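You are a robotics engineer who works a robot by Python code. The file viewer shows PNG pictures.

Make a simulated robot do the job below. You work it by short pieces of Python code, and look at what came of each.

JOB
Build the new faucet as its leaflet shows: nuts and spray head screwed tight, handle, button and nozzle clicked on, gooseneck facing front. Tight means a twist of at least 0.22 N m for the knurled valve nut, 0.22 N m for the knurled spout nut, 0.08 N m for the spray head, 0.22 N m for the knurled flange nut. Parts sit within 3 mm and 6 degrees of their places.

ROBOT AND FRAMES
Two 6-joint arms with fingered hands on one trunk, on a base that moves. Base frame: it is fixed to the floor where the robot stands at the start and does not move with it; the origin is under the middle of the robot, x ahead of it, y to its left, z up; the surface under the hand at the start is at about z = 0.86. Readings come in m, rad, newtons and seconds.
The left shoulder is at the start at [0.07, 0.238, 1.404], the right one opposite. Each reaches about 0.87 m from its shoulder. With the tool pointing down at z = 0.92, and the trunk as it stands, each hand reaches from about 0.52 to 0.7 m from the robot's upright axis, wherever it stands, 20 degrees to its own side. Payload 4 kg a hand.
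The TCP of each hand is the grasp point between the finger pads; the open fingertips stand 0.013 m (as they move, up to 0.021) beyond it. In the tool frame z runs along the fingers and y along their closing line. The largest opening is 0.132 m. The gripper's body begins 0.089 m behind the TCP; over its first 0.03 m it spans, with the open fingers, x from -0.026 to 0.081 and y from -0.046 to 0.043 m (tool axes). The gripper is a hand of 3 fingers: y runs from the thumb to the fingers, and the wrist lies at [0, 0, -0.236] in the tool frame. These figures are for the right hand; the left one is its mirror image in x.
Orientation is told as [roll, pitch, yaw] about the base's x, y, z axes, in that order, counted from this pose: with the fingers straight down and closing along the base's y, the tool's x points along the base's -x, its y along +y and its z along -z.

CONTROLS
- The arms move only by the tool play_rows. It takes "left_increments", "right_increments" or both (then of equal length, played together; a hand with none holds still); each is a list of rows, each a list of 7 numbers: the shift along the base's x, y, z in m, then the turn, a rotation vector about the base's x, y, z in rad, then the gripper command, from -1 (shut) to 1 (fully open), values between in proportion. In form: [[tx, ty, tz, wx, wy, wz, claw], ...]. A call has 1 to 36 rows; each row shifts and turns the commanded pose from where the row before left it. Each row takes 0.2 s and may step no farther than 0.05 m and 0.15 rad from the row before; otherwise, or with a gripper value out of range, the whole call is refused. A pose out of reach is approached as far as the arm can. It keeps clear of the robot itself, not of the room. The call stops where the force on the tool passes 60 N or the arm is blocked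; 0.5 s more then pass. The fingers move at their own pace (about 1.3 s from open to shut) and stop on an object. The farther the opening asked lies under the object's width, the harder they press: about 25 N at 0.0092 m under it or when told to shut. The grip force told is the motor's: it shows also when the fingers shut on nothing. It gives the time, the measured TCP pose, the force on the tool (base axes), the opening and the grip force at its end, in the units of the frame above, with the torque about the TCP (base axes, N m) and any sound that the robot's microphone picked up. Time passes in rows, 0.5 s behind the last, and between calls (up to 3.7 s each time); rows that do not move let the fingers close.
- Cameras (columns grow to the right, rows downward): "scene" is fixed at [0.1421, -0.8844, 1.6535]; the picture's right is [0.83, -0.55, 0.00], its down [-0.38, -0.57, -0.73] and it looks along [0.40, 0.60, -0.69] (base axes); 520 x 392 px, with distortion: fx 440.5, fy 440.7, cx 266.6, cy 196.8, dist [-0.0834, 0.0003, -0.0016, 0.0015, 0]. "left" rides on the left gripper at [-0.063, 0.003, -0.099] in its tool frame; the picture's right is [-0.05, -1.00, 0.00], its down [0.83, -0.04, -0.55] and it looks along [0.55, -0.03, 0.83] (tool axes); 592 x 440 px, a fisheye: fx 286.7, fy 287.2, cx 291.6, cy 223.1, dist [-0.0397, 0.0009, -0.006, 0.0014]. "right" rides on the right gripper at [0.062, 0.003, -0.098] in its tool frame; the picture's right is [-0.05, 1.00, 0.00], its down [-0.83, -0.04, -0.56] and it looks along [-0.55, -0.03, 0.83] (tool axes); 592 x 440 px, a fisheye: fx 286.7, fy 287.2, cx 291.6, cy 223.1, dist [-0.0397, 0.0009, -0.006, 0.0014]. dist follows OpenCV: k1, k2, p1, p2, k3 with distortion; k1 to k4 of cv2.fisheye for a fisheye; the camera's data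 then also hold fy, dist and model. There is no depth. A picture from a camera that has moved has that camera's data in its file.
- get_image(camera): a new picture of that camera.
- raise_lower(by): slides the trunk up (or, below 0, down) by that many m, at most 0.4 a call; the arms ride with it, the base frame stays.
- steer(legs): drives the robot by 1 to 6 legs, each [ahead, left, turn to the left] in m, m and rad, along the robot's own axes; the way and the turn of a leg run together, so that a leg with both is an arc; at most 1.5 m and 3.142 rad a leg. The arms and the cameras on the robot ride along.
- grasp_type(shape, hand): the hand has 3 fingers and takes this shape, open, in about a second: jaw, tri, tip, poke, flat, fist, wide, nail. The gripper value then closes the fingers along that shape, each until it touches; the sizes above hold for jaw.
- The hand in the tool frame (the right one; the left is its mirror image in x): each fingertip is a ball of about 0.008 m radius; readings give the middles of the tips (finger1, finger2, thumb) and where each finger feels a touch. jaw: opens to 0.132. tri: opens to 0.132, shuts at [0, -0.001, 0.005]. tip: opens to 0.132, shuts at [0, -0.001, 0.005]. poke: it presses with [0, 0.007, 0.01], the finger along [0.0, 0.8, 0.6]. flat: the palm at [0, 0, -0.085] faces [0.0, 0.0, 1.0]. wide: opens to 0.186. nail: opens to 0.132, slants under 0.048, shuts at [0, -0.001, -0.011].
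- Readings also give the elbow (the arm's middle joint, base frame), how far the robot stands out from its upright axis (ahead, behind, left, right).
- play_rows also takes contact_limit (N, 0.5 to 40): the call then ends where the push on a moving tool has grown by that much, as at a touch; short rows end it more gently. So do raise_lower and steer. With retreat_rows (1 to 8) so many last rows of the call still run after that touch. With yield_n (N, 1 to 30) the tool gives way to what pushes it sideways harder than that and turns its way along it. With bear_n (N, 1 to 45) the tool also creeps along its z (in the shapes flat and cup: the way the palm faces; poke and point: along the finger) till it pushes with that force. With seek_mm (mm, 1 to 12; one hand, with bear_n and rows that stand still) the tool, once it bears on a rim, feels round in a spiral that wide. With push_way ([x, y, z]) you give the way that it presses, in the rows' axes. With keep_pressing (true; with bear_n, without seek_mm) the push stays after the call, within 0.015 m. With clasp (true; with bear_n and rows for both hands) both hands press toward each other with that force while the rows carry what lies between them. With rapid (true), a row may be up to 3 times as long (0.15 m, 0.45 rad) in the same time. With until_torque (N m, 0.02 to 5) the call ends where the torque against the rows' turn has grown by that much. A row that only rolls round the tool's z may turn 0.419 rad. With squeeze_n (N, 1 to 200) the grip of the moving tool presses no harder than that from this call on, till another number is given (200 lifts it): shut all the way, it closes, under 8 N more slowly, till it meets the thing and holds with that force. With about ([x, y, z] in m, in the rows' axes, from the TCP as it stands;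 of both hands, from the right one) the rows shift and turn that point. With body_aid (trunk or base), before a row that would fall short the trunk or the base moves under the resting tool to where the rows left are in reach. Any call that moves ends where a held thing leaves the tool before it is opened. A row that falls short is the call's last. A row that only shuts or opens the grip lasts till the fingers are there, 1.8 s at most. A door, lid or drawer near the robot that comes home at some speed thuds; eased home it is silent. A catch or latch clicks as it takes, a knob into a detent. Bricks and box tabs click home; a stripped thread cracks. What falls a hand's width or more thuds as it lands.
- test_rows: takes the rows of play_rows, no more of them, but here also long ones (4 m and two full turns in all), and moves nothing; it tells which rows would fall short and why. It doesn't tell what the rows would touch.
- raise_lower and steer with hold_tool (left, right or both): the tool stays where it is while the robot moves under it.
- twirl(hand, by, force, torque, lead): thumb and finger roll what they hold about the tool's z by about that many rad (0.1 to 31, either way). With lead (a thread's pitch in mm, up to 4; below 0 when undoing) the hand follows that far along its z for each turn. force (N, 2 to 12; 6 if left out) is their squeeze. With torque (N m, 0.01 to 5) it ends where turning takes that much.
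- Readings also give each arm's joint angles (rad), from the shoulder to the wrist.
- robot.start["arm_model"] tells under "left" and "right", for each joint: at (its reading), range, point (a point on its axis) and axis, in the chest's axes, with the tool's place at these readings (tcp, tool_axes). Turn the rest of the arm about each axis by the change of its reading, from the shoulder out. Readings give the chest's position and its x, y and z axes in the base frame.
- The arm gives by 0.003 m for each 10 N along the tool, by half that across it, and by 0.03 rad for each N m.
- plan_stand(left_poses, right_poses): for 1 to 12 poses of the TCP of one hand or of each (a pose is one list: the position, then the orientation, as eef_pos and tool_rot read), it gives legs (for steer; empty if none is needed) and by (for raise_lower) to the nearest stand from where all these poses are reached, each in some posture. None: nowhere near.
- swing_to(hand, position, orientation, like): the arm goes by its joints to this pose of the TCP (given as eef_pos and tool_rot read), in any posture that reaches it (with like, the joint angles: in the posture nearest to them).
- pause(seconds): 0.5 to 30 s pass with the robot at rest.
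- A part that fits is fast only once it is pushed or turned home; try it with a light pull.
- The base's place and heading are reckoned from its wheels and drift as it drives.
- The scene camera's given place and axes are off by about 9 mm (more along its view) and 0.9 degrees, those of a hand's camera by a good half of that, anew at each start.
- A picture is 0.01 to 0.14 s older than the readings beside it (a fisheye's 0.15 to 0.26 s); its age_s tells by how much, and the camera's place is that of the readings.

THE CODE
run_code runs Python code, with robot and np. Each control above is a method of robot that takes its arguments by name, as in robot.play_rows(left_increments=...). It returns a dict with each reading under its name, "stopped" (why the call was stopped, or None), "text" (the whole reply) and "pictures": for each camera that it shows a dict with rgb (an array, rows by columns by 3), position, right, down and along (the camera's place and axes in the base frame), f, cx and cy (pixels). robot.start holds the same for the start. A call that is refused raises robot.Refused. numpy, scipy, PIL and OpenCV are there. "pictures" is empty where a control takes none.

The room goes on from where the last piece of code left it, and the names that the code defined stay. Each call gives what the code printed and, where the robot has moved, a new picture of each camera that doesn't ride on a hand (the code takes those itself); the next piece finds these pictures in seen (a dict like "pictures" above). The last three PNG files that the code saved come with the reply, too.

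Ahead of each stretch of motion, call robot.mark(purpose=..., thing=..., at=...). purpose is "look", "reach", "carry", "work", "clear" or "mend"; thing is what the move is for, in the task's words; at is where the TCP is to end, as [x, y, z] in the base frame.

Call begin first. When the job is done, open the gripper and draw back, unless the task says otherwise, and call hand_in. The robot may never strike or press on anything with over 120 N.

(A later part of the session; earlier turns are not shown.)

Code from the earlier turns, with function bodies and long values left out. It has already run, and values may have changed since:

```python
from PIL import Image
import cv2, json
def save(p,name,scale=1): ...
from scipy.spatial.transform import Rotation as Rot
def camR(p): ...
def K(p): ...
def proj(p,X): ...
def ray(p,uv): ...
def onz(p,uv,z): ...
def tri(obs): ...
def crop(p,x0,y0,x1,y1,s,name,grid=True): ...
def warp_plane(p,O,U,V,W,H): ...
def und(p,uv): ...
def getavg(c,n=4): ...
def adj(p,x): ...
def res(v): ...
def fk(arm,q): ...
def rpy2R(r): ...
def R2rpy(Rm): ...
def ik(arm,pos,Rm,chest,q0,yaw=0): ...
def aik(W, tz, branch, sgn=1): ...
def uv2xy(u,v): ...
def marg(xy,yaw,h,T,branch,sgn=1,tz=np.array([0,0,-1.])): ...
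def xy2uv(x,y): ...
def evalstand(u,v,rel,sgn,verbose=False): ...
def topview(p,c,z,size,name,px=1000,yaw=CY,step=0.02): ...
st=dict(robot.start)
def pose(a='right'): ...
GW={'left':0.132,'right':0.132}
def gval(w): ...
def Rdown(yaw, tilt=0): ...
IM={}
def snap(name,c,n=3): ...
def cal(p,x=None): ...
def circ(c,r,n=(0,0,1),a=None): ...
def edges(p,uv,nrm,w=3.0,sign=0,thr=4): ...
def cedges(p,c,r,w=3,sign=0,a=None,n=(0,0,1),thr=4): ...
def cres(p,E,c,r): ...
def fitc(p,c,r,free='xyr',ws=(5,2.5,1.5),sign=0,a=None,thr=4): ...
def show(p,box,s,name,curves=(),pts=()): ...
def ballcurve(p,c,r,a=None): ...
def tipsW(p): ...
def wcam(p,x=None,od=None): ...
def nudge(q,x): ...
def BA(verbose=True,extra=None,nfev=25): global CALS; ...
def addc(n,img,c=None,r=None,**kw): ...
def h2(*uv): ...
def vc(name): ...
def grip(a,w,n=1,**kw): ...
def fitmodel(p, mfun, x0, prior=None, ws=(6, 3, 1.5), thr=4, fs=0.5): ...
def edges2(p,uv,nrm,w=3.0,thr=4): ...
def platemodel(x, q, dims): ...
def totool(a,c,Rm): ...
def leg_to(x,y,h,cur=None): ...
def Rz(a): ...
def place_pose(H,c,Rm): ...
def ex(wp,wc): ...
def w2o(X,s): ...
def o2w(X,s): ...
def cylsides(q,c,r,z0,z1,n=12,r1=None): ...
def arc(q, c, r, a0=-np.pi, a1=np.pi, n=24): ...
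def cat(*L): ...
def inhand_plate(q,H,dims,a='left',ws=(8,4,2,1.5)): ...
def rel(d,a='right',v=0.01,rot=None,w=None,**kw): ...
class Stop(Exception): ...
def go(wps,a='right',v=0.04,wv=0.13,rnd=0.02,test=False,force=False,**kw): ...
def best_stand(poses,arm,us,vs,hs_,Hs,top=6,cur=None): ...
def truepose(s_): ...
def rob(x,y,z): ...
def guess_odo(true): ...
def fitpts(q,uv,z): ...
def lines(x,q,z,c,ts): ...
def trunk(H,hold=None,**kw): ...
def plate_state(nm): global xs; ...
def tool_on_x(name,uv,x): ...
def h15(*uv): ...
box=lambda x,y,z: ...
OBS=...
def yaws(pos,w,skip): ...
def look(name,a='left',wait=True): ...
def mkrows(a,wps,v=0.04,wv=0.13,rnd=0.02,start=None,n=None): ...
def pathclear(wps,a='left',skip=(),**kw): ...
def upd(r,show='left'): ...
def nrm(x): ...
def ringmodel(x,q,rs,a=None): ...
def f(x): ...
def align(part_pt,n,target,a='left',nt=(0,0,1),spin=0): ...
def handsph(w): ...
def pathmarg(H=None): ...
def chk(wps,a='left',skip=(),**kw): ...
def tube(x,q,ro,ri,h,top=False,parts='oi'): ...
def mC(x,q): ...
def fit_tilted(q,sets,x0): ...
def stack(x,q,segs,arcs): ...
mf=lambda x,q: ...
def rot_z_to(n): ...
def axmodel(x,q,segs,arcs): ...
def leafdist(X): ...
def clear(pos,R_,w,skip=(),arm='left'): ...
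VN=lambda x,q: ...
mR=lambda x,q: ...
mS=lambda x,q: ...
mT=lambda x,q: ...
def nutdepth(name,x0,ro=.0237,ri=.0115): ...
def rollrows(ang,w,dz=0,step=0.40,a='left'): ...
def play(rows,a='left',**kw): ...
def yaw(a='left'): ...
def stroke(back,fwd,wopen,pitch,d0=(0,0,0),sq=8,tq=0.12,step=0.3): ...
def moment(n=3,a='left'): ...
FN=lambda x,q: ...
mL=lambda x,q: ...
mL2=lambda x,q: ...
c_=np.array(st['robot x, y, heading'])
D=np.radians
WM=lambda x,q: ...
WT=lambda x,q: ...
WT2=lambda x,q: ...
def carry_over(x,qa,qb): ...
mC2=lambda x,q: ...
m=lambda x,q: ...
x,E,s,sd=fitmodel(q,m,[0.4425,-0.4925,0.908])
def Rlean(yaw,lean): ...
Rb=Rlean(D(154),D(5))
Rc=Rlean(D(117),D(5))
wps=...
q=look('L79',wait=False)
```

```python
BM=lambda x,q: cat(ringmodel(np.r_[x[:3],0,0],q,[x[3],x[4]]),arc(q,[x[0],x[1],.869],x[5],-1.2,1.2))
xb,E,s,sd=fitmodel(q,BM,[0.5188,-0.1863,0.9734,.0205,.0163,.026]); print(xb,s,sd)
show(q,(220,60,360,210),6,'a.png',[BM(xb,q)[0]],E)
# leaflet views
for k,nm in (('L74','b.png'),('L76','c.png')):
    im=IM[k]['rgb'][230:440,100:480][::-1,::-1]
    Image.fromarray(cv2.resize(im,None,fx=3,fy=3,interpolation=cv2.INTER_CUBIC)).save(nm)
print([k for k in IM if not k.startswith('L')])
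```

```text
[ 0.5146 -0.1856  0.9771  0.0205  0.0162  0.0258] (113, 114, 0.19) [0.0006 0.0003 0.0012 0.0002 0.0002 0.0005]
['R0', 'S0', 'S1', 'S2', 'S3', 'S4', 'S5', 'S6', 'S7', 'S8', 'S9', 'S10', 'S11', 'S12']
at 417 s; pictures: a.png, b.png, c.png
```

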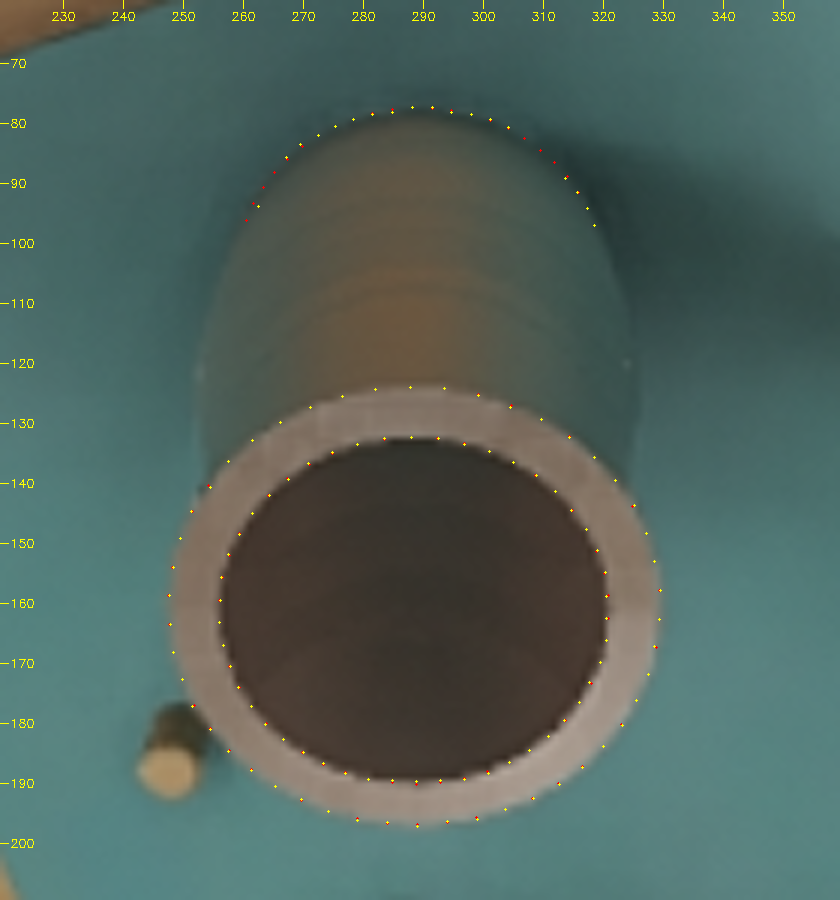

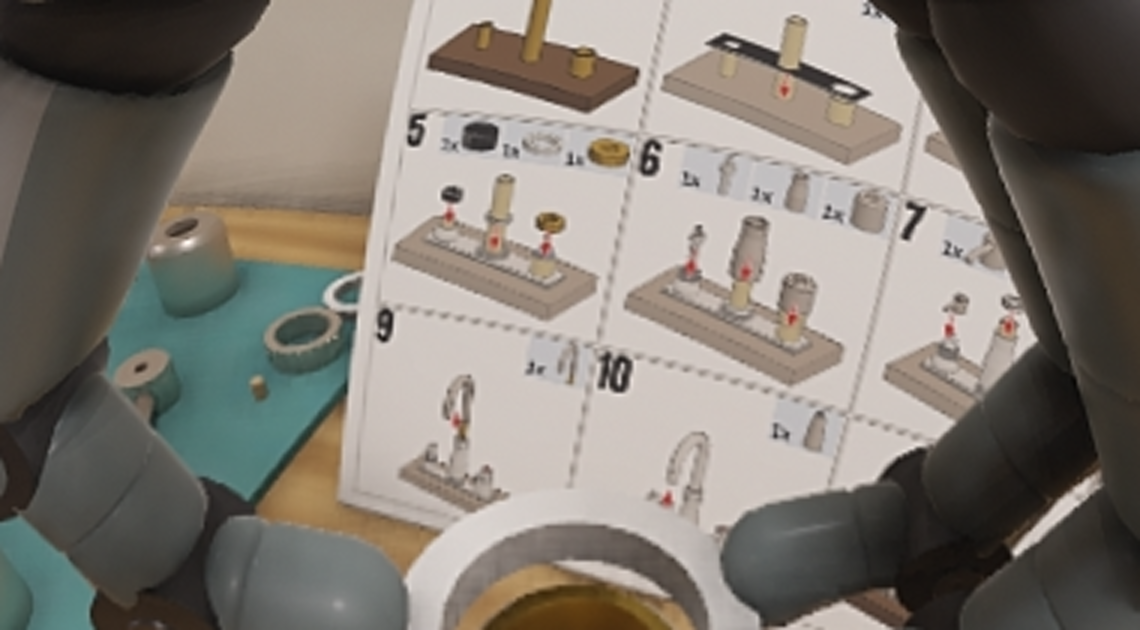

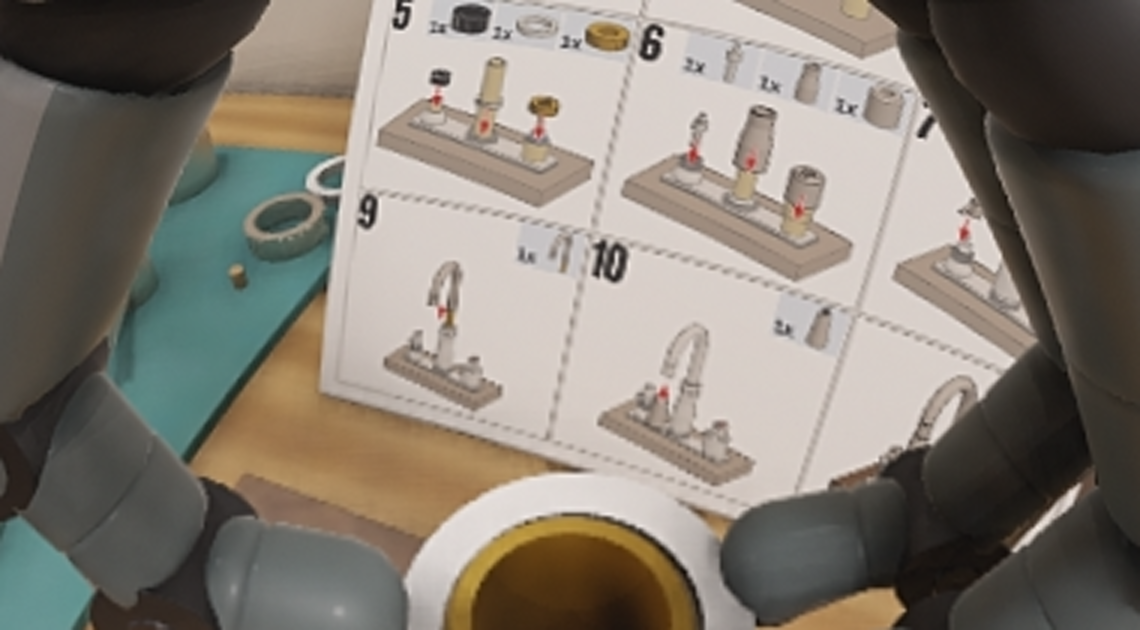

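```python
cb=np.array([0.5165,-0.186])
for k,p in IM.items():
    if p['cam']=='left' and p.get('stand')==3 and int(k[1:])>=34:
        qq=cal(p); v=np.r_[cb,0.925]-qq['position']; d=np.linalg.norm(v); el=np.degrees(np.arcsin(-v[2]/d)); u_=proj(qq,np.r_[cb,0.925]); 
        if v@qq['along']>0 and 20<u_[0]<570 and 10<u_[1]<430: print(k,round(d,3),round(el),u_.round())
S=cal(snap('S13','scene',5))
u_=proj(S,o2w(np.r_[cb,0.925],3)); print(u_)
crop(S,205,165,255,222,16,'a.png')
```

```text
L34 0.098 50 [492. 108.]
L35 0.149 36 [286. 327.]
L36 0.121 18 [288. 412.]
L37 0.133 30 [289. 354.]
L42 0.405 36 [537. 180.]
L43 0.398 34 [543. 186.]
L44 0.398 35 [541. 185.]
L48 0.124 84 [325.  53.]
L49 0.12 84 [321.  68.]
L52 0.498 29 [545. 239.]
L56 0.5 19 [199. 395.]
L57 0.488 15 [194. 413.]
L58 0.485 15 [194. 420.]
L63 0.299 30 [364. 346.]
L64 0.302 26 [361. 357.]
L65 0.295 23 [362. 374.]
L73 0.419 34 [498. 249.]
L74 0.412 33 [500. 256.]
L75 0.404 31 [505. 264.]
L76 0.402 33 [510. 285.]
L77 0.368 24 [537. 319.]
L78 0.368 24 [537. 319.]
L79 0.192 70 [289. 131.]
[228.1    191.8108]
at 417 s; pictures: a.png
```

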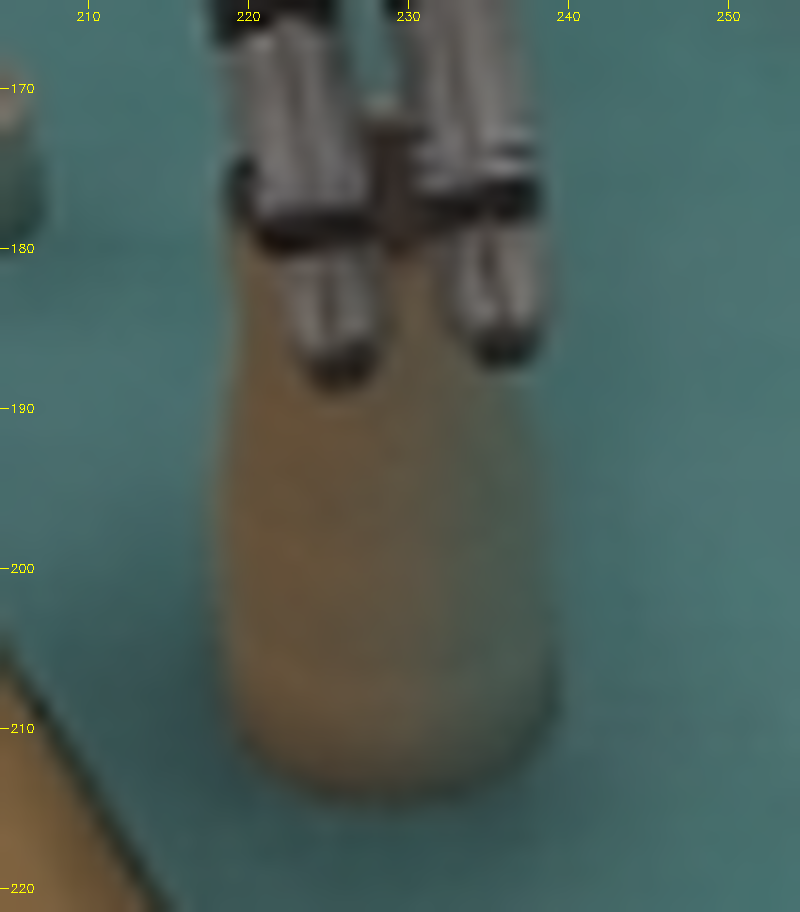

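```python
def prof(qq,c,zs,rs):
    v=np.array(c)-qq['position'][:2]; v/=np.linalg.norm(v); n=np.array([-v[1],v[0]])
    return np.array([np.r_[c+sg*n*r_,z] for z,r_ in zip(zs,rs) for sg in(-1,1)])
zs=np.arange(0.869,0.976,0.01)
for k,nm,box,s in (('L65','a.png',(320,310,410,440),8),('L35','b.png',(210,230,370,440),5),('L56','c.png',(160,350,240,440),10)):
    qq=cal(IM[k]); show(qq,box,s,nm,[prof(qq,cb,zs,zs*0+.026),prof(qq,cb,zs,zs*0+.020)])
```

```text
at 417 s; pictures: a.png, b.png, c.png
```

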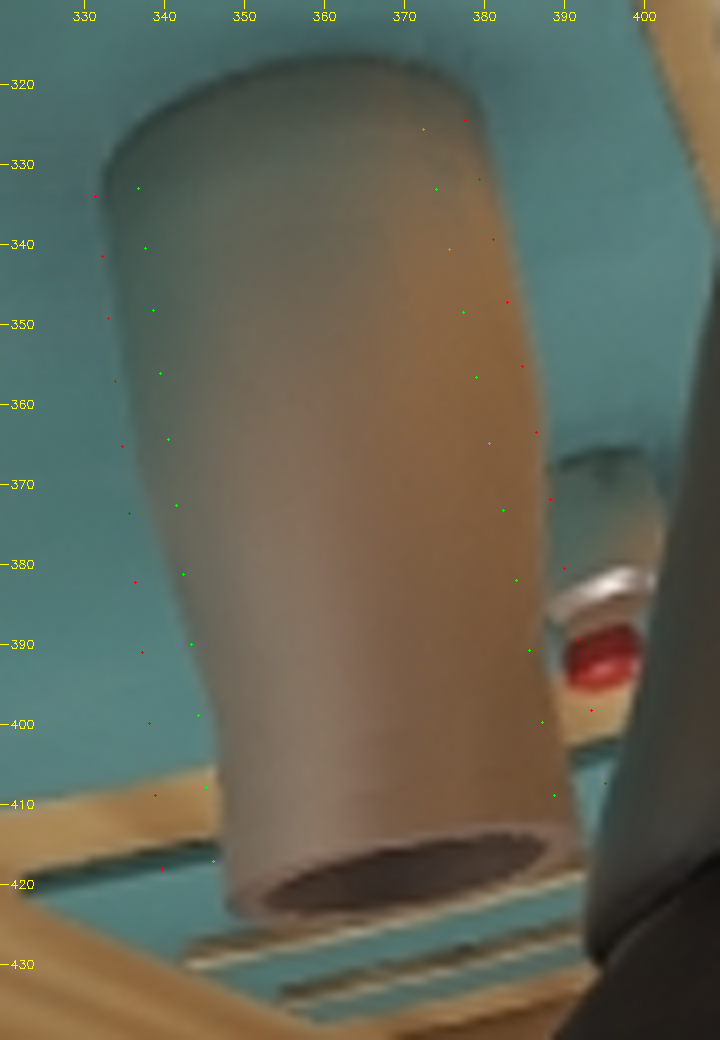

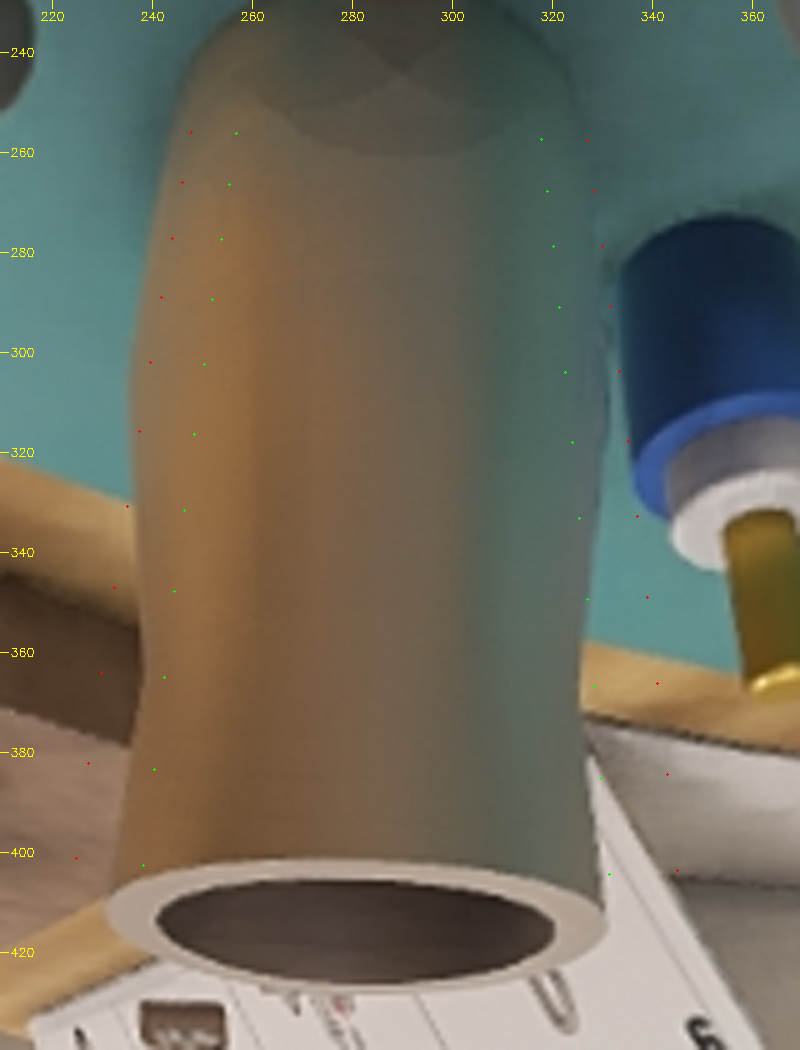

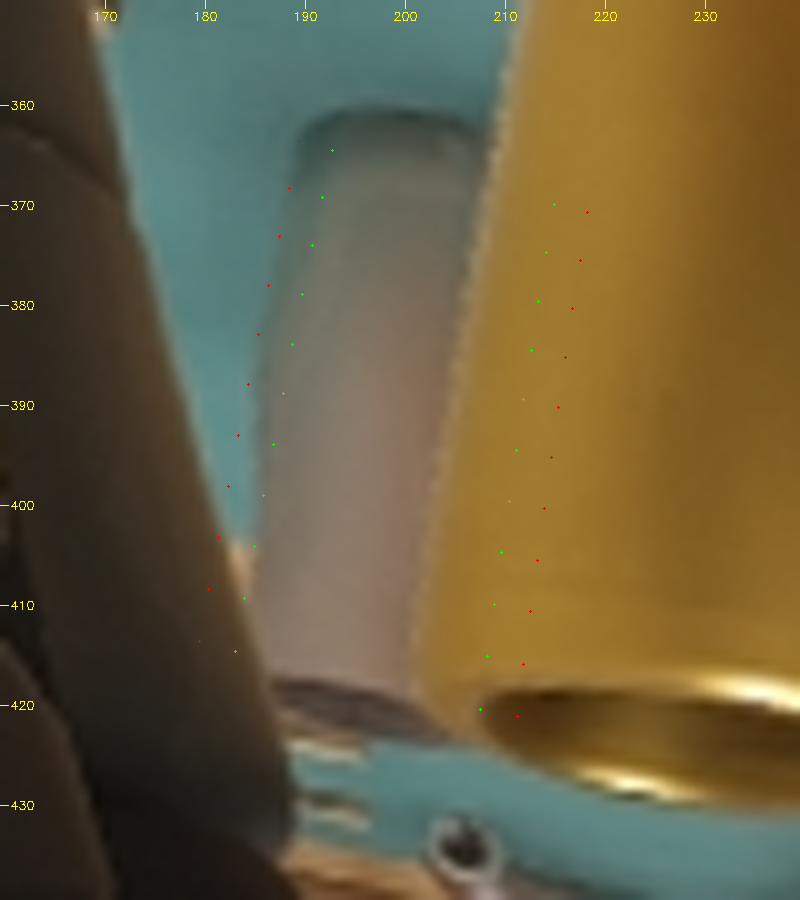

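```python
tgt=np.array([0.516,-0.186,0.914])-0.005*Rb[:,2]
wps=[(np.array([0.516,-0.186,0.985]),Rb,0.09),(tgt,Rb,0.075)]
chk(wps,v=0.025,rnd=0.01)
r=go(wps,'left',v=0.025,rnd=0.01)
q=look('L80'); save(q,'a.png',2)
```

```text
clear [32, 17, 12, 11, 9]
reach [84, 102, 123, 138, 144]
l t418.1  pos [ 0.5137 -0.1867  0.9193] rpy [0.005 0.086 2.693] F [-0.1, 0.1, -0.5] M [0.03, 0.02, -0.05] w 0.0774 g 1.0 chest 1.484
at 419 s; pictures: scene, a.png
```

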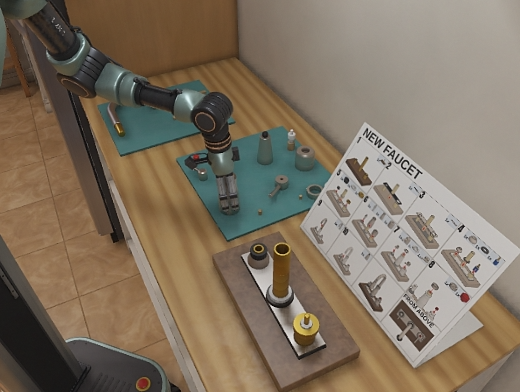

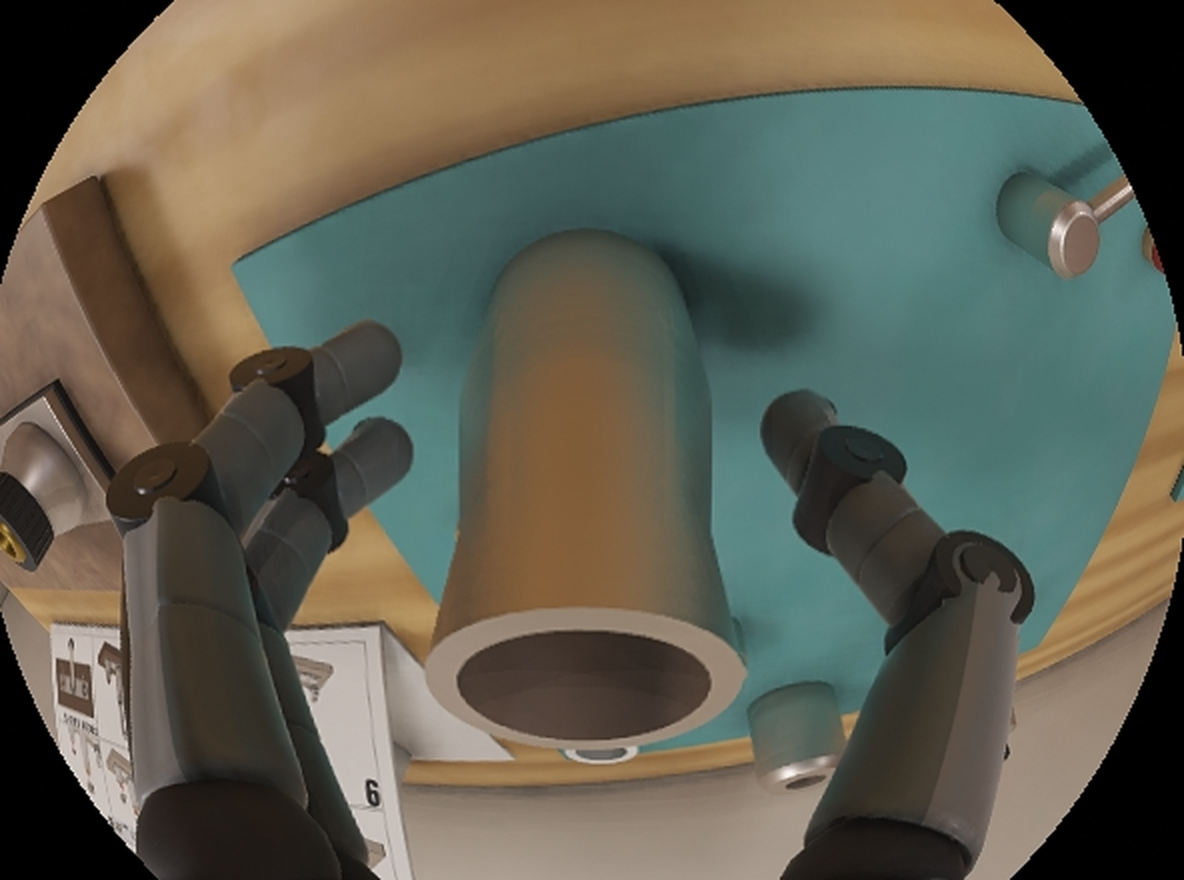

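```python
BM2=lambda x,q: cat(ringmodel(np.r_[x[:3],0,0],q,[.0205,.0162]),arc(q,[x[0],x[1],x[2]-x[3]],.026,-1.1,1.1))
xb2,E,s,sd=fitmodel(q,BM2,[0.5155,-0.186,0.9755,0.106],ws=(12,6,3,1.5)); print(xb2,s,sd)
show(q,(190,100,400,390),3,'a.png',[BM2(xb2,q)[0]],E)
P_,R_=q['tool']
# camera-fixed tool frame (free of the reading's own noise)
def camtool(q):
    raw=IM[[k for k,p in IM.items() if p['rgb'] is q['rgb']][0]]
    return raw['position']-q['tool'][1]@np.array([-0.063,0.003,-0.099])
Pc=camtool(q); print(P_,Pc)
print((np.r_[xb2[:2],Pc[2]-0.005]-Pc)@R_)
```

```text
[ 0.5146 -0.1851  0.9744  0.1029] (116, 116, 0.22) [0.0001 0.     0.0001 0.0004]
[ 0.5138 -0.187   0.9195] [ 0.5147 -0.1862  0.9179]
[-0.001  -0.001   0.0049]
at 419 s; pictures: a.png
```

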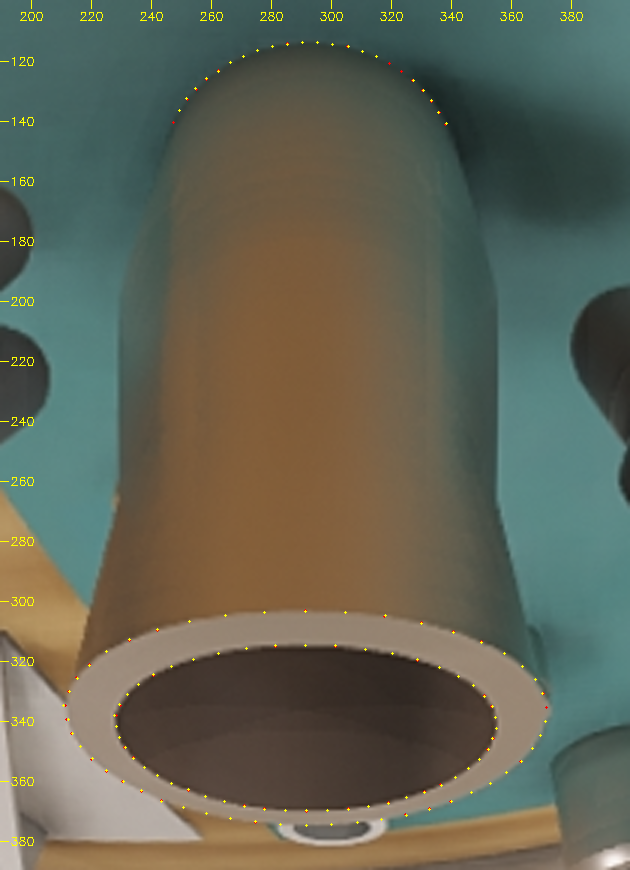

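```python
d=R_@np.array([-0.001,-0.0005,0]); d[2]=0
r=play([[float(d[0]),float(d[1]),0,0,0,0,gval(0.06)]])
r=grip('left',0.0,squeeze_n=14)
robot.mark(purpose='carry',thing='spout body',at=[0.443,-0.492,0.968])
g=gval(0.0)
r=play([[0,0,0.008,0,0,0,g],[0,0,0.02,0,0,0,g],[0,0,0.02,0,0,0,g],[0,0,0.012,0,0,0,g]])
qa=q; q=look('L81')
def BM3(x,q):
    n=nrm(x); b=x[:3]-n*0.1035
    A=arc(q,b,.026,-1.1,1.1)[0]-b; A=A-np.outer(A@n,[0,0,1])/n[2]
    return cat(ringmodel(x,q,[.0205,.0162]),(A+b,np.cross(n,A)/.026))
xn,E,s,sd=fitmodel(q,BM3,carry_over(np.r_[xb2[:3],0,0],qa,q),ws=(8,4,2,1.5)); print(xn,s,sd,(xn[:3]-camtool(q))@q['tool'][1])
show(q,(190,100,400,390),3,'a.png',[BM3(xn,q)[0]],E)
```

```text
l t419.2  pos [ 0.5138 -0.1867  0.9198] rpy [0.005 0.088 2.694] F [0.5, 0.3, -0.6] M [0.04, 0.03, -0.01] w 0.0637 g 0.1 chest 1.484
l t421.1  pos [ 0.5132 -0.187   0.9197] rpy [0.005 0.088 2.694] F [0.8, 0.3, -0.1] M [-0.01, 0.0, -0.01] w 0.0432 g 14.2 chest 1.484
   left_mean force : [0.39, 0.34, -0.22]
   left_touch : [[-0.0095, 0.0243, 0.005], [0.0084, 0.0231, 0.006], [0.0002, -0.0259, 0.005]]
l t422.3  pos [ 0.5134 -0.1863  0.9798] rpy [0.004 0.088 2.694] F [-0.7, 0.3, -3.4] M [-0.01, 0.0, 0.01] w 0.0434 g 14.3 chest 1.483
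   left_touch : [[-0.0088, 0.024, 0.0063], [0.0086, 0.0239, 0.0062], [0.0001, -0.0246, 0.0056]]
[ 0.5114 -0.1864  1.035   0.0038 -0.0023] (114, 115, 0.18) [0.0001 0.     0.     0.0008 0.001 ] [ 0.0048  0.0002 -0.0557]
at 423 s; pictures: scene, a.png
```

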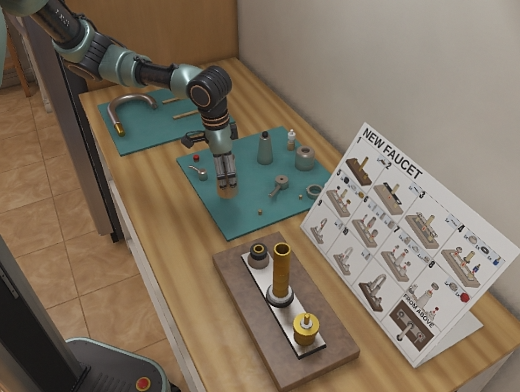

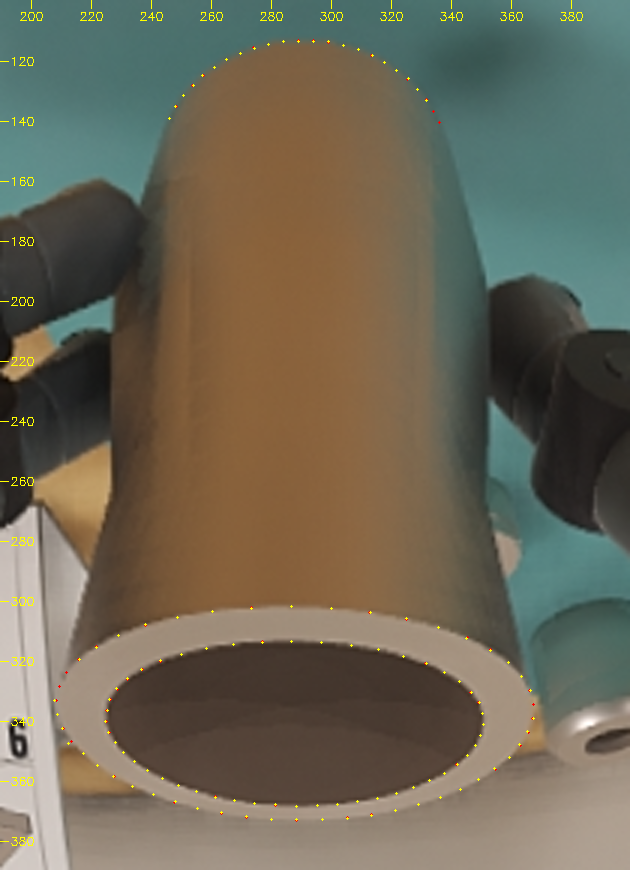

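```python
OBS.pop('body',None)
P_,R_=pose('left'); Pc=camtool(q)
bot=xn[:3]-nrm(xn)*0.1035; off=(bot-Pc)
Rs=[Rz(D(a))@R_ for a in (-10,-25,-37)]
Pend=np.array([0.443,-0.492,1.07])-Rz(D(-37))@off; print(Pend)
wps=[(np.array([0.575,-0.29,1.06]),Rs[0],0.0),(np.array([0.535,-0.43,1.118]),Rs[1],0.0),(Pend+[0,0,0.002],Rs[2],0.0),(Pend-[0,0,0.008],Rs[2],0.0)]
chk(wps,v=0.03,rnd=0.012)
print([ (int(1000*np.hypot(*(p[:2]-[0.443,-0.492]))),int(1000*(p[2]-0.048-1.052))) for p,_,_ in mkrows.path])
r=go(wps,'left',v=0.03,rnd=0.012)
qa=q; xa=xn.copy(); q=look('L82')
xn,E,s,sd=fitmodel(q,BM3,carry_over(xa,qa,q),ws=(6,3,1.5)); print(xn,s,sd,(xn[:3]-camtool(q))@q['tool'][1])
show(q,(190,20,400,390),3,'a.png',[BM3(xn,q)[0]],E)
```

```text
[ 0.4431 -0.4925  1.1176]
clear [106, 114, 122, 133, 139, 136, 144, 141, 126, 112, 99, 79, 63, 54, 52, 44]
reach [103, 87, 71, 57, 45, 34, 24, 16, 11, 8, 7, 6, 5, 7, 10, 16]
[(304, -111), (288, -96), (273, -80), (259, -64), (247, -49), (230, -35), (206, -25), (182, -14), (158, -4), (135, 5), (113, 15), (87, 18), (58, 18), (30, 19), (4, 17), (0, 9)]
l t427.2  pos [ 0.4439 -0.4914  1.1097] rpy [0.005 0.088 2.048] F [0.0, -0.7, -3.7] M [0.02, 0.02, 0.01] w 0.0431 g 14.3 chest 1.484
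   left_touch : [[-0.0088, 0.0238, 0.0053], [0.0091, 0.0237, 0.0061], [0.0001, -0.0247, 0.0058]]
[ 0.4421 -0.493   1.1653  0.0071 -0.0066] (105, 106, 0.19) [0.     0.0001 0.     0.001  0.0009] [ 0.0052  0.0002 -0.0552]
at 428 s; pictures: scene, a.png
```

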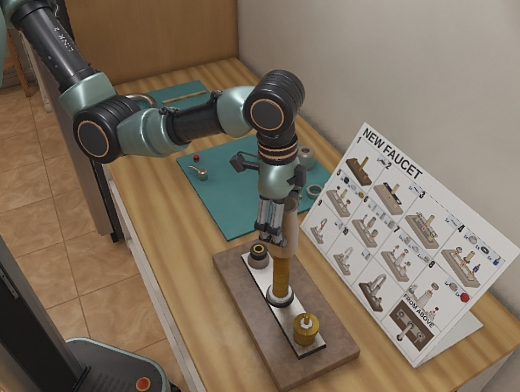

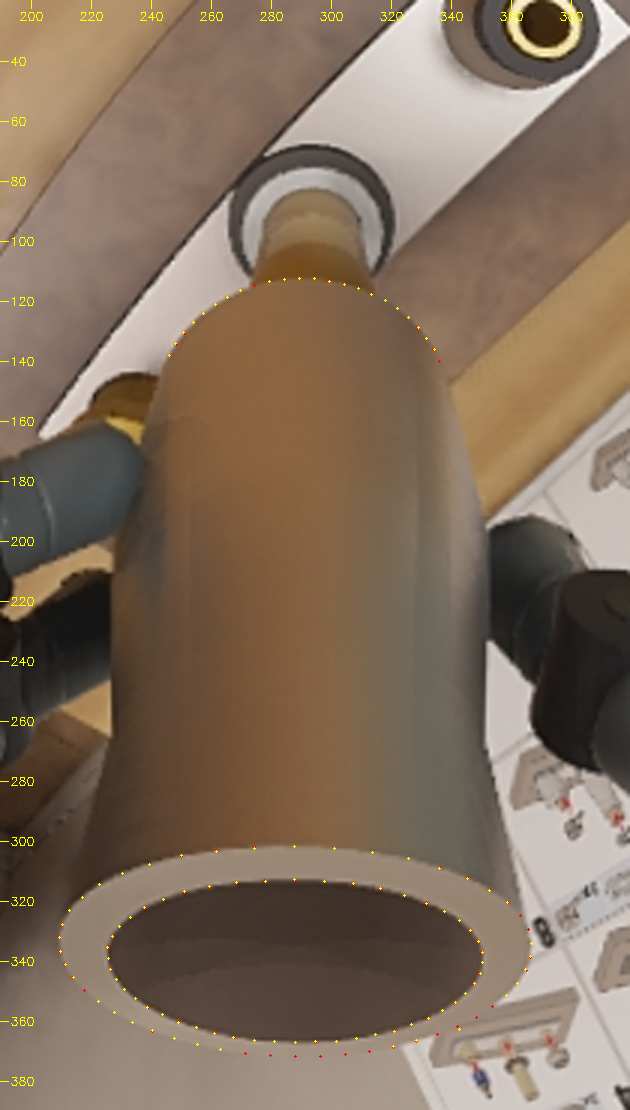

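```python
mW=lambda x,q: cat(arc(q,[x[0],x[1],.920],.023,-1.9,1.9),arc(q,[x[0],x[1],.920],.0156,-1.2,1.2),cylsides(q,x,.0154,.945,.985))
xc,E2,s,sd=fitmodel(q,mW,[0.443,-0.492],ws=(3,2,1.5)); print(xc,s,sd)
bot=xn[:3]-nrm(xn)*0.1035; print(bot, xc-bot[:2])
show(q,(250,55,340,130),10,'a.png',[mW(xc,q)[0]],E2)
```

```text
[ 0.4427 -0.4918] (66, 68, 0.36) [0.0001 0.0001]
[ 0.4414 -0.4924  1.0618] [0.0014 0.0005]
at 428 s; pictures: a.png
```

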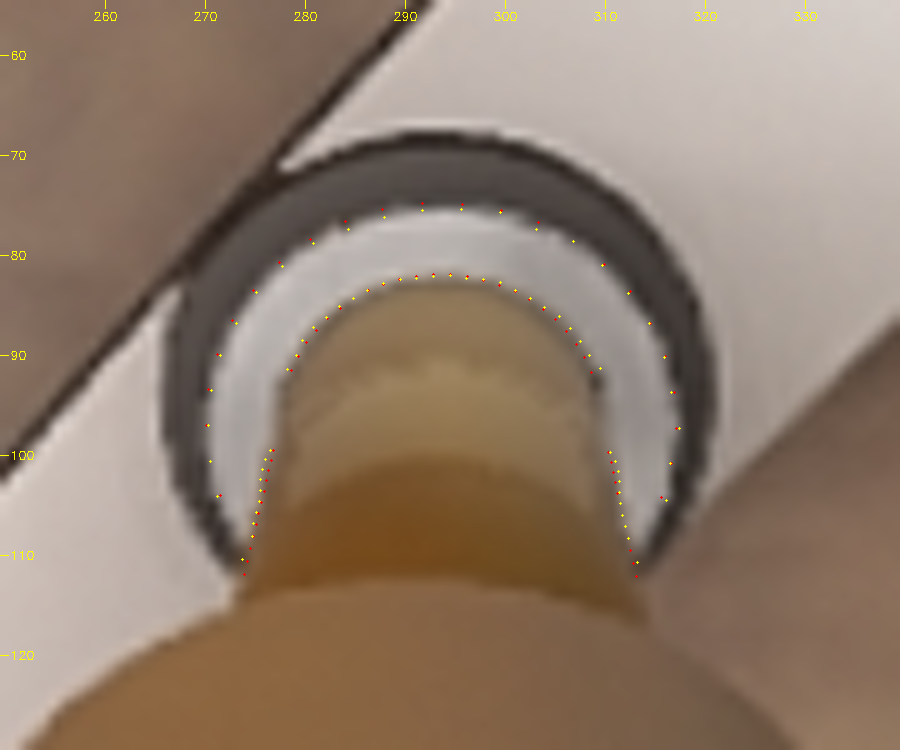

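```python
rows=[[0.001,0.0007,-0.004,0,0,0,g]]+[[0,0,-0.003,0,0,0,g]]*4+[[0,0,-0.005,0,0,0,g]]*22
r=play(rows,contact_limit=4.0)
qa=q; xa=xn.copy(); q=look('L83')
xn,E,s,sd=fitmodel(q,BM3,carry_over(xa,qa,q),ws=(6,3,1.5)); print(xn,s,sd,(xn[:3]-camtool(q))@q['tool'][1])
show(q,(190,20,400,430),2,'a.png',[BM3(xn,q)[0]],E)
```

```text
l t433.5  pos [ 0.4443 -0.4915  0.9836] rpy [0.006 0.087 2.05 ] F [0.2, 0.6, -3.8] M [-0.02, 0.01, -0.01] w 0.0431 g 14.1 chest 1.484
   left_touch : [[-0.0097, 0.0239, 0.0052], [0.0091, 0.0247, 0.0059], [-0.0001, -0.025, 0.0045]]
[ 0.4431 -0.4917  1.039   0.0031  0.0003] (65, 77, 0.29) [0.0001 0.0001 0.0001 0.0012 0.0013] [ 0.0047  0.0002 -0.055 ]
at 434 s; pictures: scene, a.png
```

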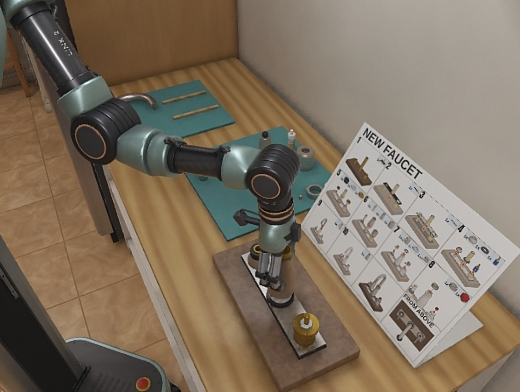

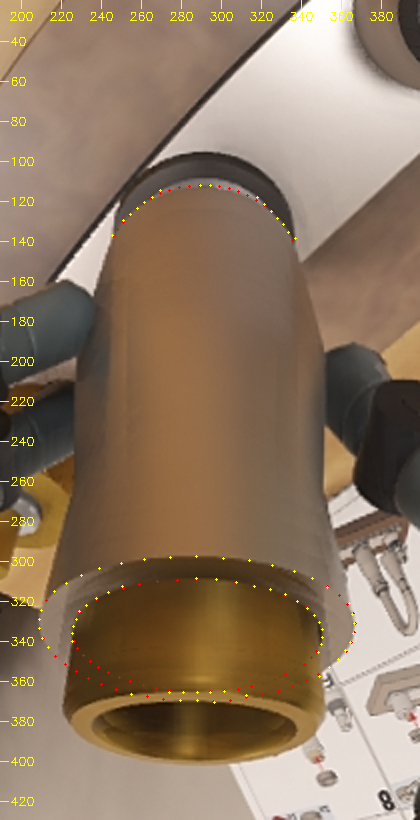

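```python
r=play([[0,0,-0.003,0,0,0,g]]*8,contact_limit=4.5)
qa=q; xa=xn.copy(); q=look('L84')
crop(q,190,60,400,440,3,'a.png'); print(st['left_wrist_force'])
```

```text
l t435.9 STOP stopped in row 7 (left hand): the force on the tool changed by as much as was asked; the commanded pose now li pos [ 0.4434 -0.4905  0.9694] rpy [0.006 0.087 2.05 ] F [0.6, 1.4, -2.6] M [0.0, -0.02, 0.02] w 0.0431 g 14.4 chest 1.484
   left_touch : [[-0.009, 0.024, 0.0053], [0.0089, 0.0247, 0.0058], [-0.0001, -0.0252, 0.0045]]
[-0.6, -0.2, -1.5]
at 436 s; pictures: scene, a.png
```

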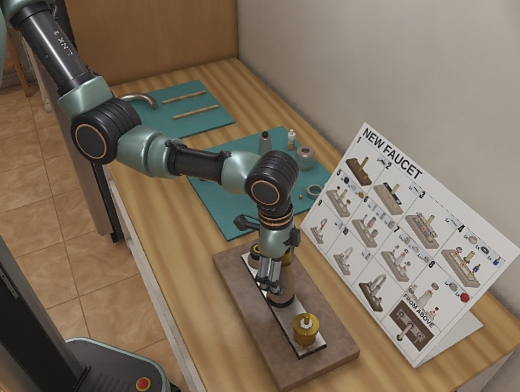

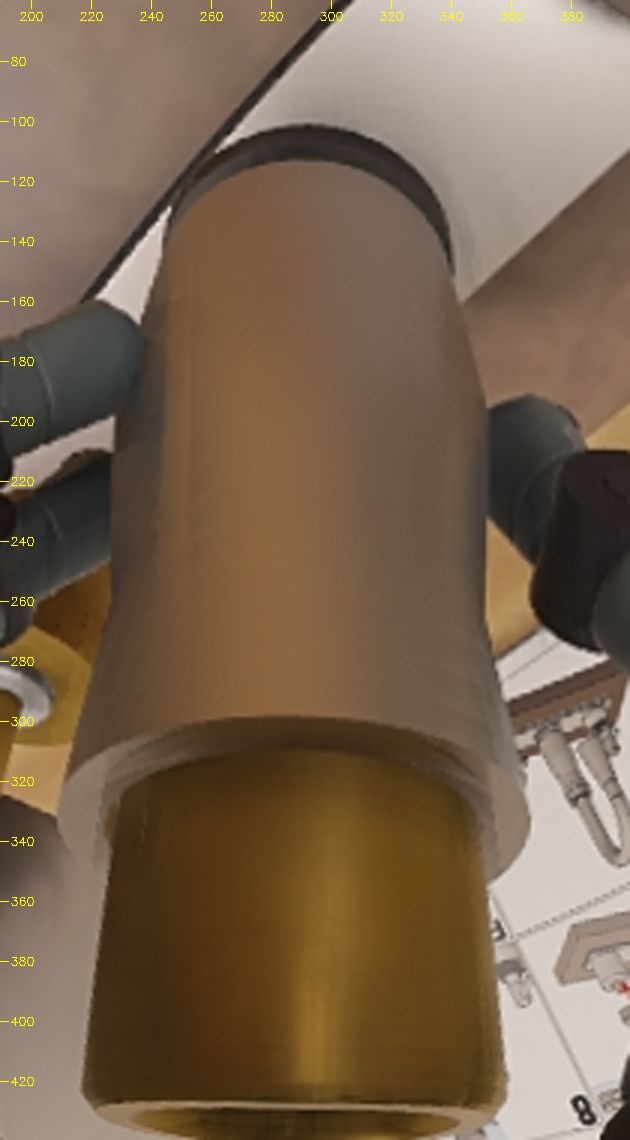

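```python
for k,p in IM.items():
    if p['cam']=='left' and p.get('stand')==3:
        qq=cal(p); X=np.array([0.8015,-0.0788,0.91]); v=X-qq['position']; d=np.linalg.norm(v); el=np.degrees(np.arcsin(-v[2]/d)); u_=proj(qq,X); 
        if v@qq['along']>0 and 20<u_[0]<570 and 5<u_[1]<435 and d<0.36: print(k,round(d,3),round(el),u_.round())
crop(IM['L71'],120,20,260,140,7,'a.png'); crop(IM['L72'],120,20,260,140,7,'b.png')
```

```text
L40 0.288 16 [268. 419.]
L41 0.287 15 [269. 426.]
L48 0.337 24 [377. 371.]
L49 0.34 23 [374. 376.]
L53 0.143 45 [64. 46.]
L62 0.231 23 [250. 383.]
L70 0.211 82 [249.  59.]
L71 0.089 70 [186.  68.]
L72 0.088 69 [182.  70.]
at 436 s; pictures: a.png, b.png
```

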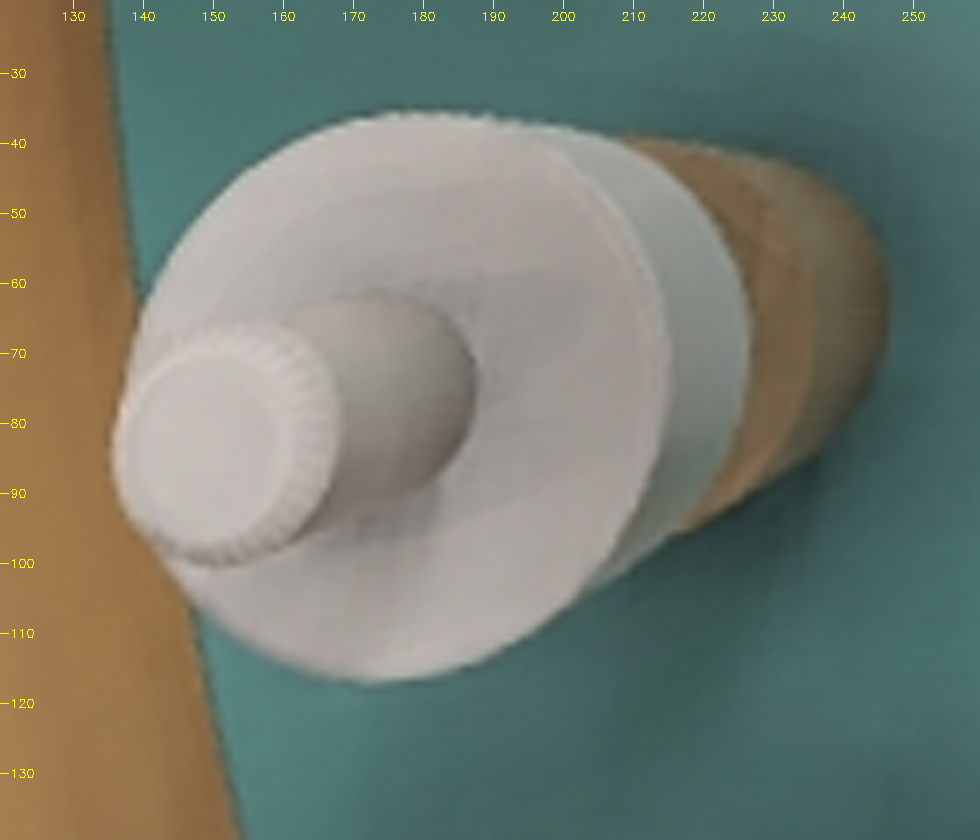

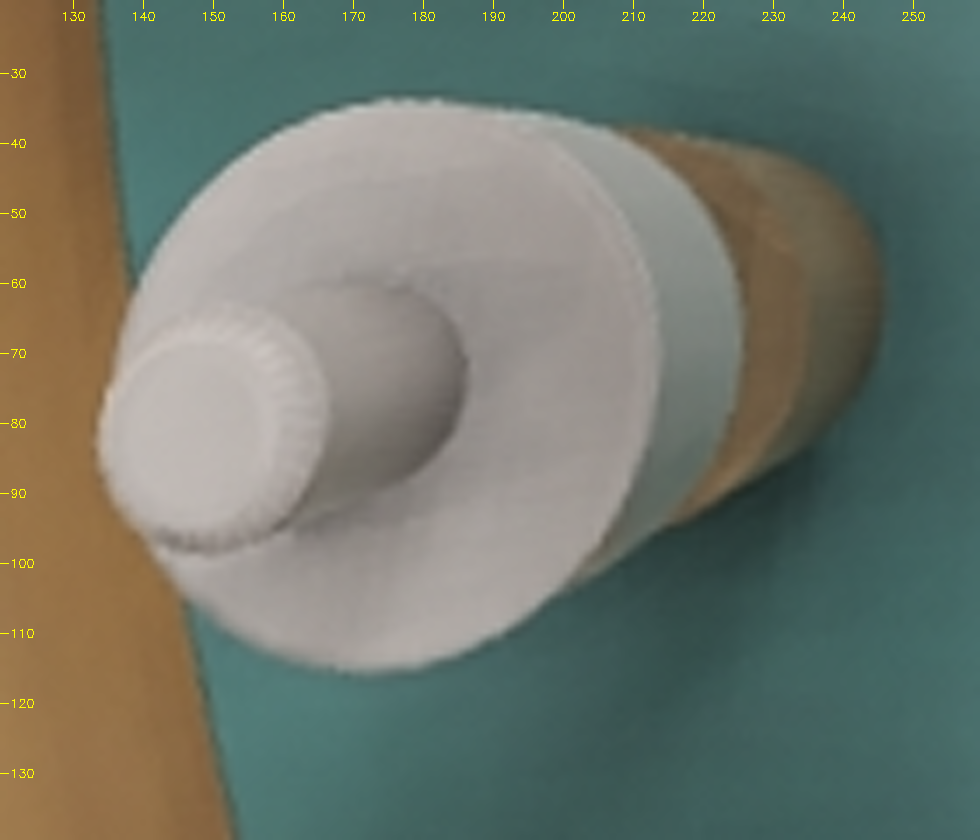

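```python
q62=cal(IM['L62']); q53=cal(IM['L53']); q71=cal(IM['L71']); q70=cal(IM['L70'])
cp=np.array([0.8015,-0.0788]); zs=np.arange(0.87,0.941,0.01)
show(q62,(215,335,290,425),10,'a.png',[prof(q62,cp,zs,zs*0+.011)])
show(q53,(10,0,130,100),8,'b.png',[prof(q53,cp,zs,zs*0+.011)])
```

```text
at 436 s; pictures: a.png, b.png
```

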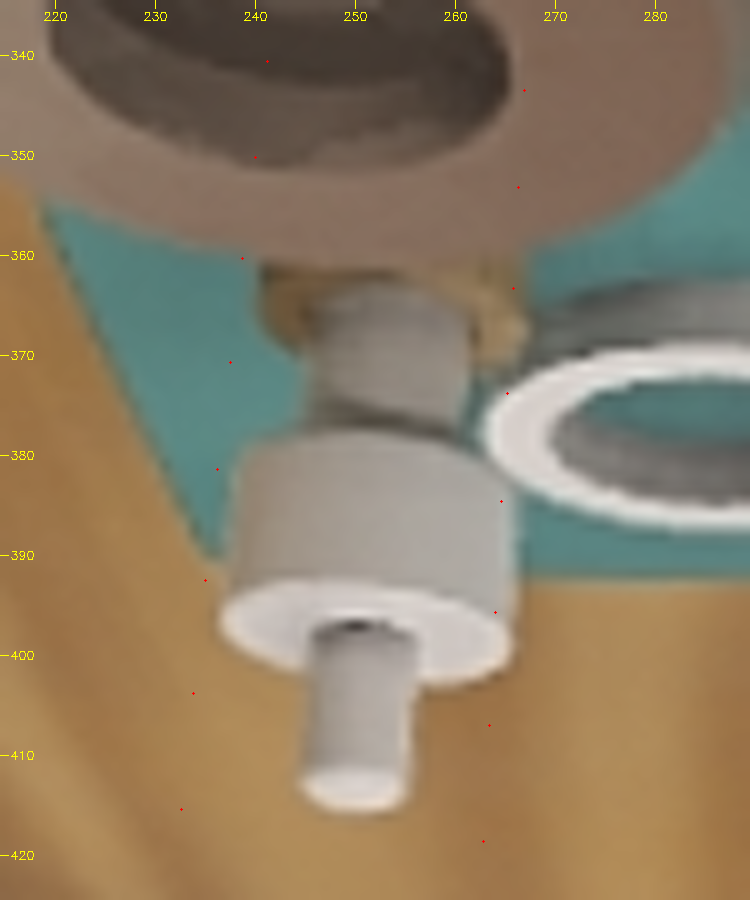

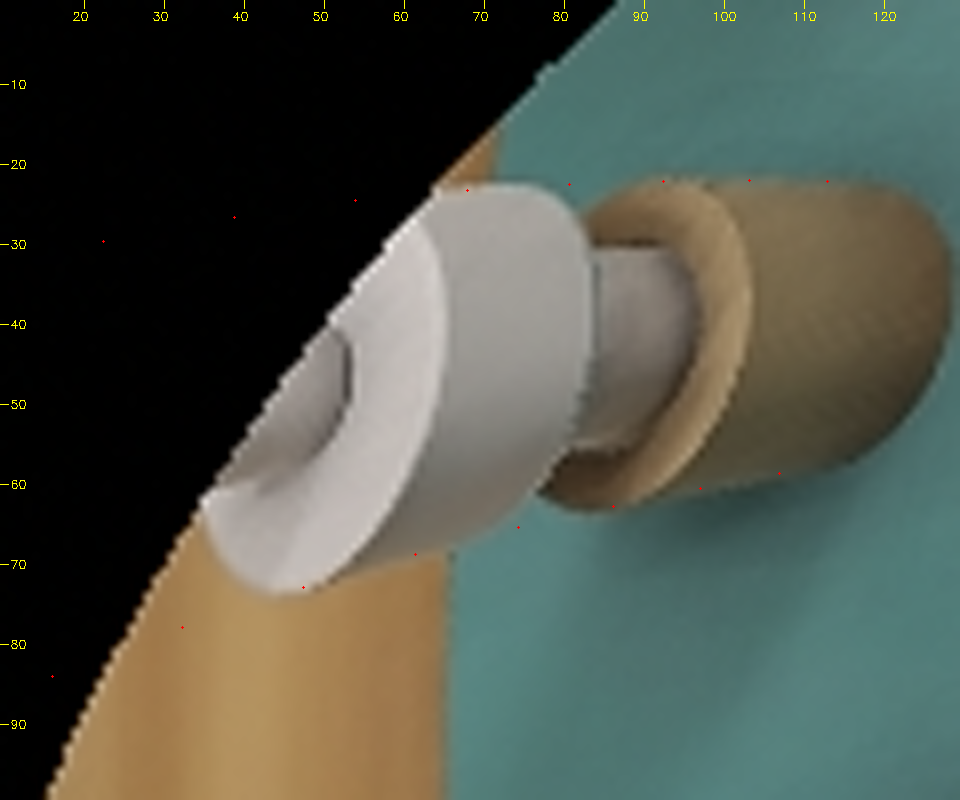

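```python
OBS['pC']=[np.array([0.4430,-0.492,0.016,1.052]),np.array([0.443,-0.492,0.021,1.025]),np.array([0.443,-0.492,0.026,0.98])]
PM=lambda x,q: cat(ringmodel(np.r_[x[0],x[1],x[2],0,0],q,[.011]),ringmodel(np.r_[x[0],x[1],x[3],0,0],q,[.0037]))
x,E,s,sd=fitmodel([q71,cal(IM['L72']),q62],PM,[0.8015,-0.078,0.922,0.936],ws=(8,4,2),thr=2); print(x,s,sd)
show(q71,(120,20,260,140),7,'a.png',[PM(x,q71)[0]],E[:1])
for y in range(120,300,15):
    print(y,clear(np.array([0.8015,-0.0788,0.92]),Rdown(D(y)),0.04,skip=('pump',)))
for H in (1.3,1.33,1.36,1.39,1.42,1.484):
    print(H,[int(1000*marg(c_[:2],c_[2],H,np.array([T]),0,1)[0][0]) for T in ([0.8015,-0.0788,0.92],[0.8015,-0.0788,0.98],[0.8015,-0.0788,1.05],[0.8015,-0.0788,1.07],[0.786,-0.16,0.90],[0.786,-0.16,1.05],[0.782,-0.281,0.868],[0.727,-0.27,0.885])])
```

```text
[ 0.7998 -0.0779  0.9228  0.9364] (136, 196, 0.44) [0.0001 0.     0.0001 0.0001]
120 (0.019, 'spray')
135 (0.017, 'dome')
150 (0.015, 'dome')
165 (0.017, 'dome')
180 (0.016, 'dome')
195 (0.016, 'dome')
210 (0.019, 'dome')
225 (0.025, 'dome')
240 (0.024, 'spray')
255 (0.015, 'spray')
270 (0.011, 'spray')
285 (0.015, 'spray')
1.3 [21, 32, 20, 9, 19, 7, -21, 36]
1.33 [13, 27, 36, 26, 11, 23, -30, 26]
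1.36 [4, 21, 33, 35, 1, 37, -41, 15]
1.39 [-5, 13, 29, 32, -10, 33, -53, 3]
1.42 [-17, 4, 23, 27, -22, 27, -66, -10]
1.484 [-45, -19, 6, 12, -52, 9, -97, -42]
at 436 s; pictures: a.png
```

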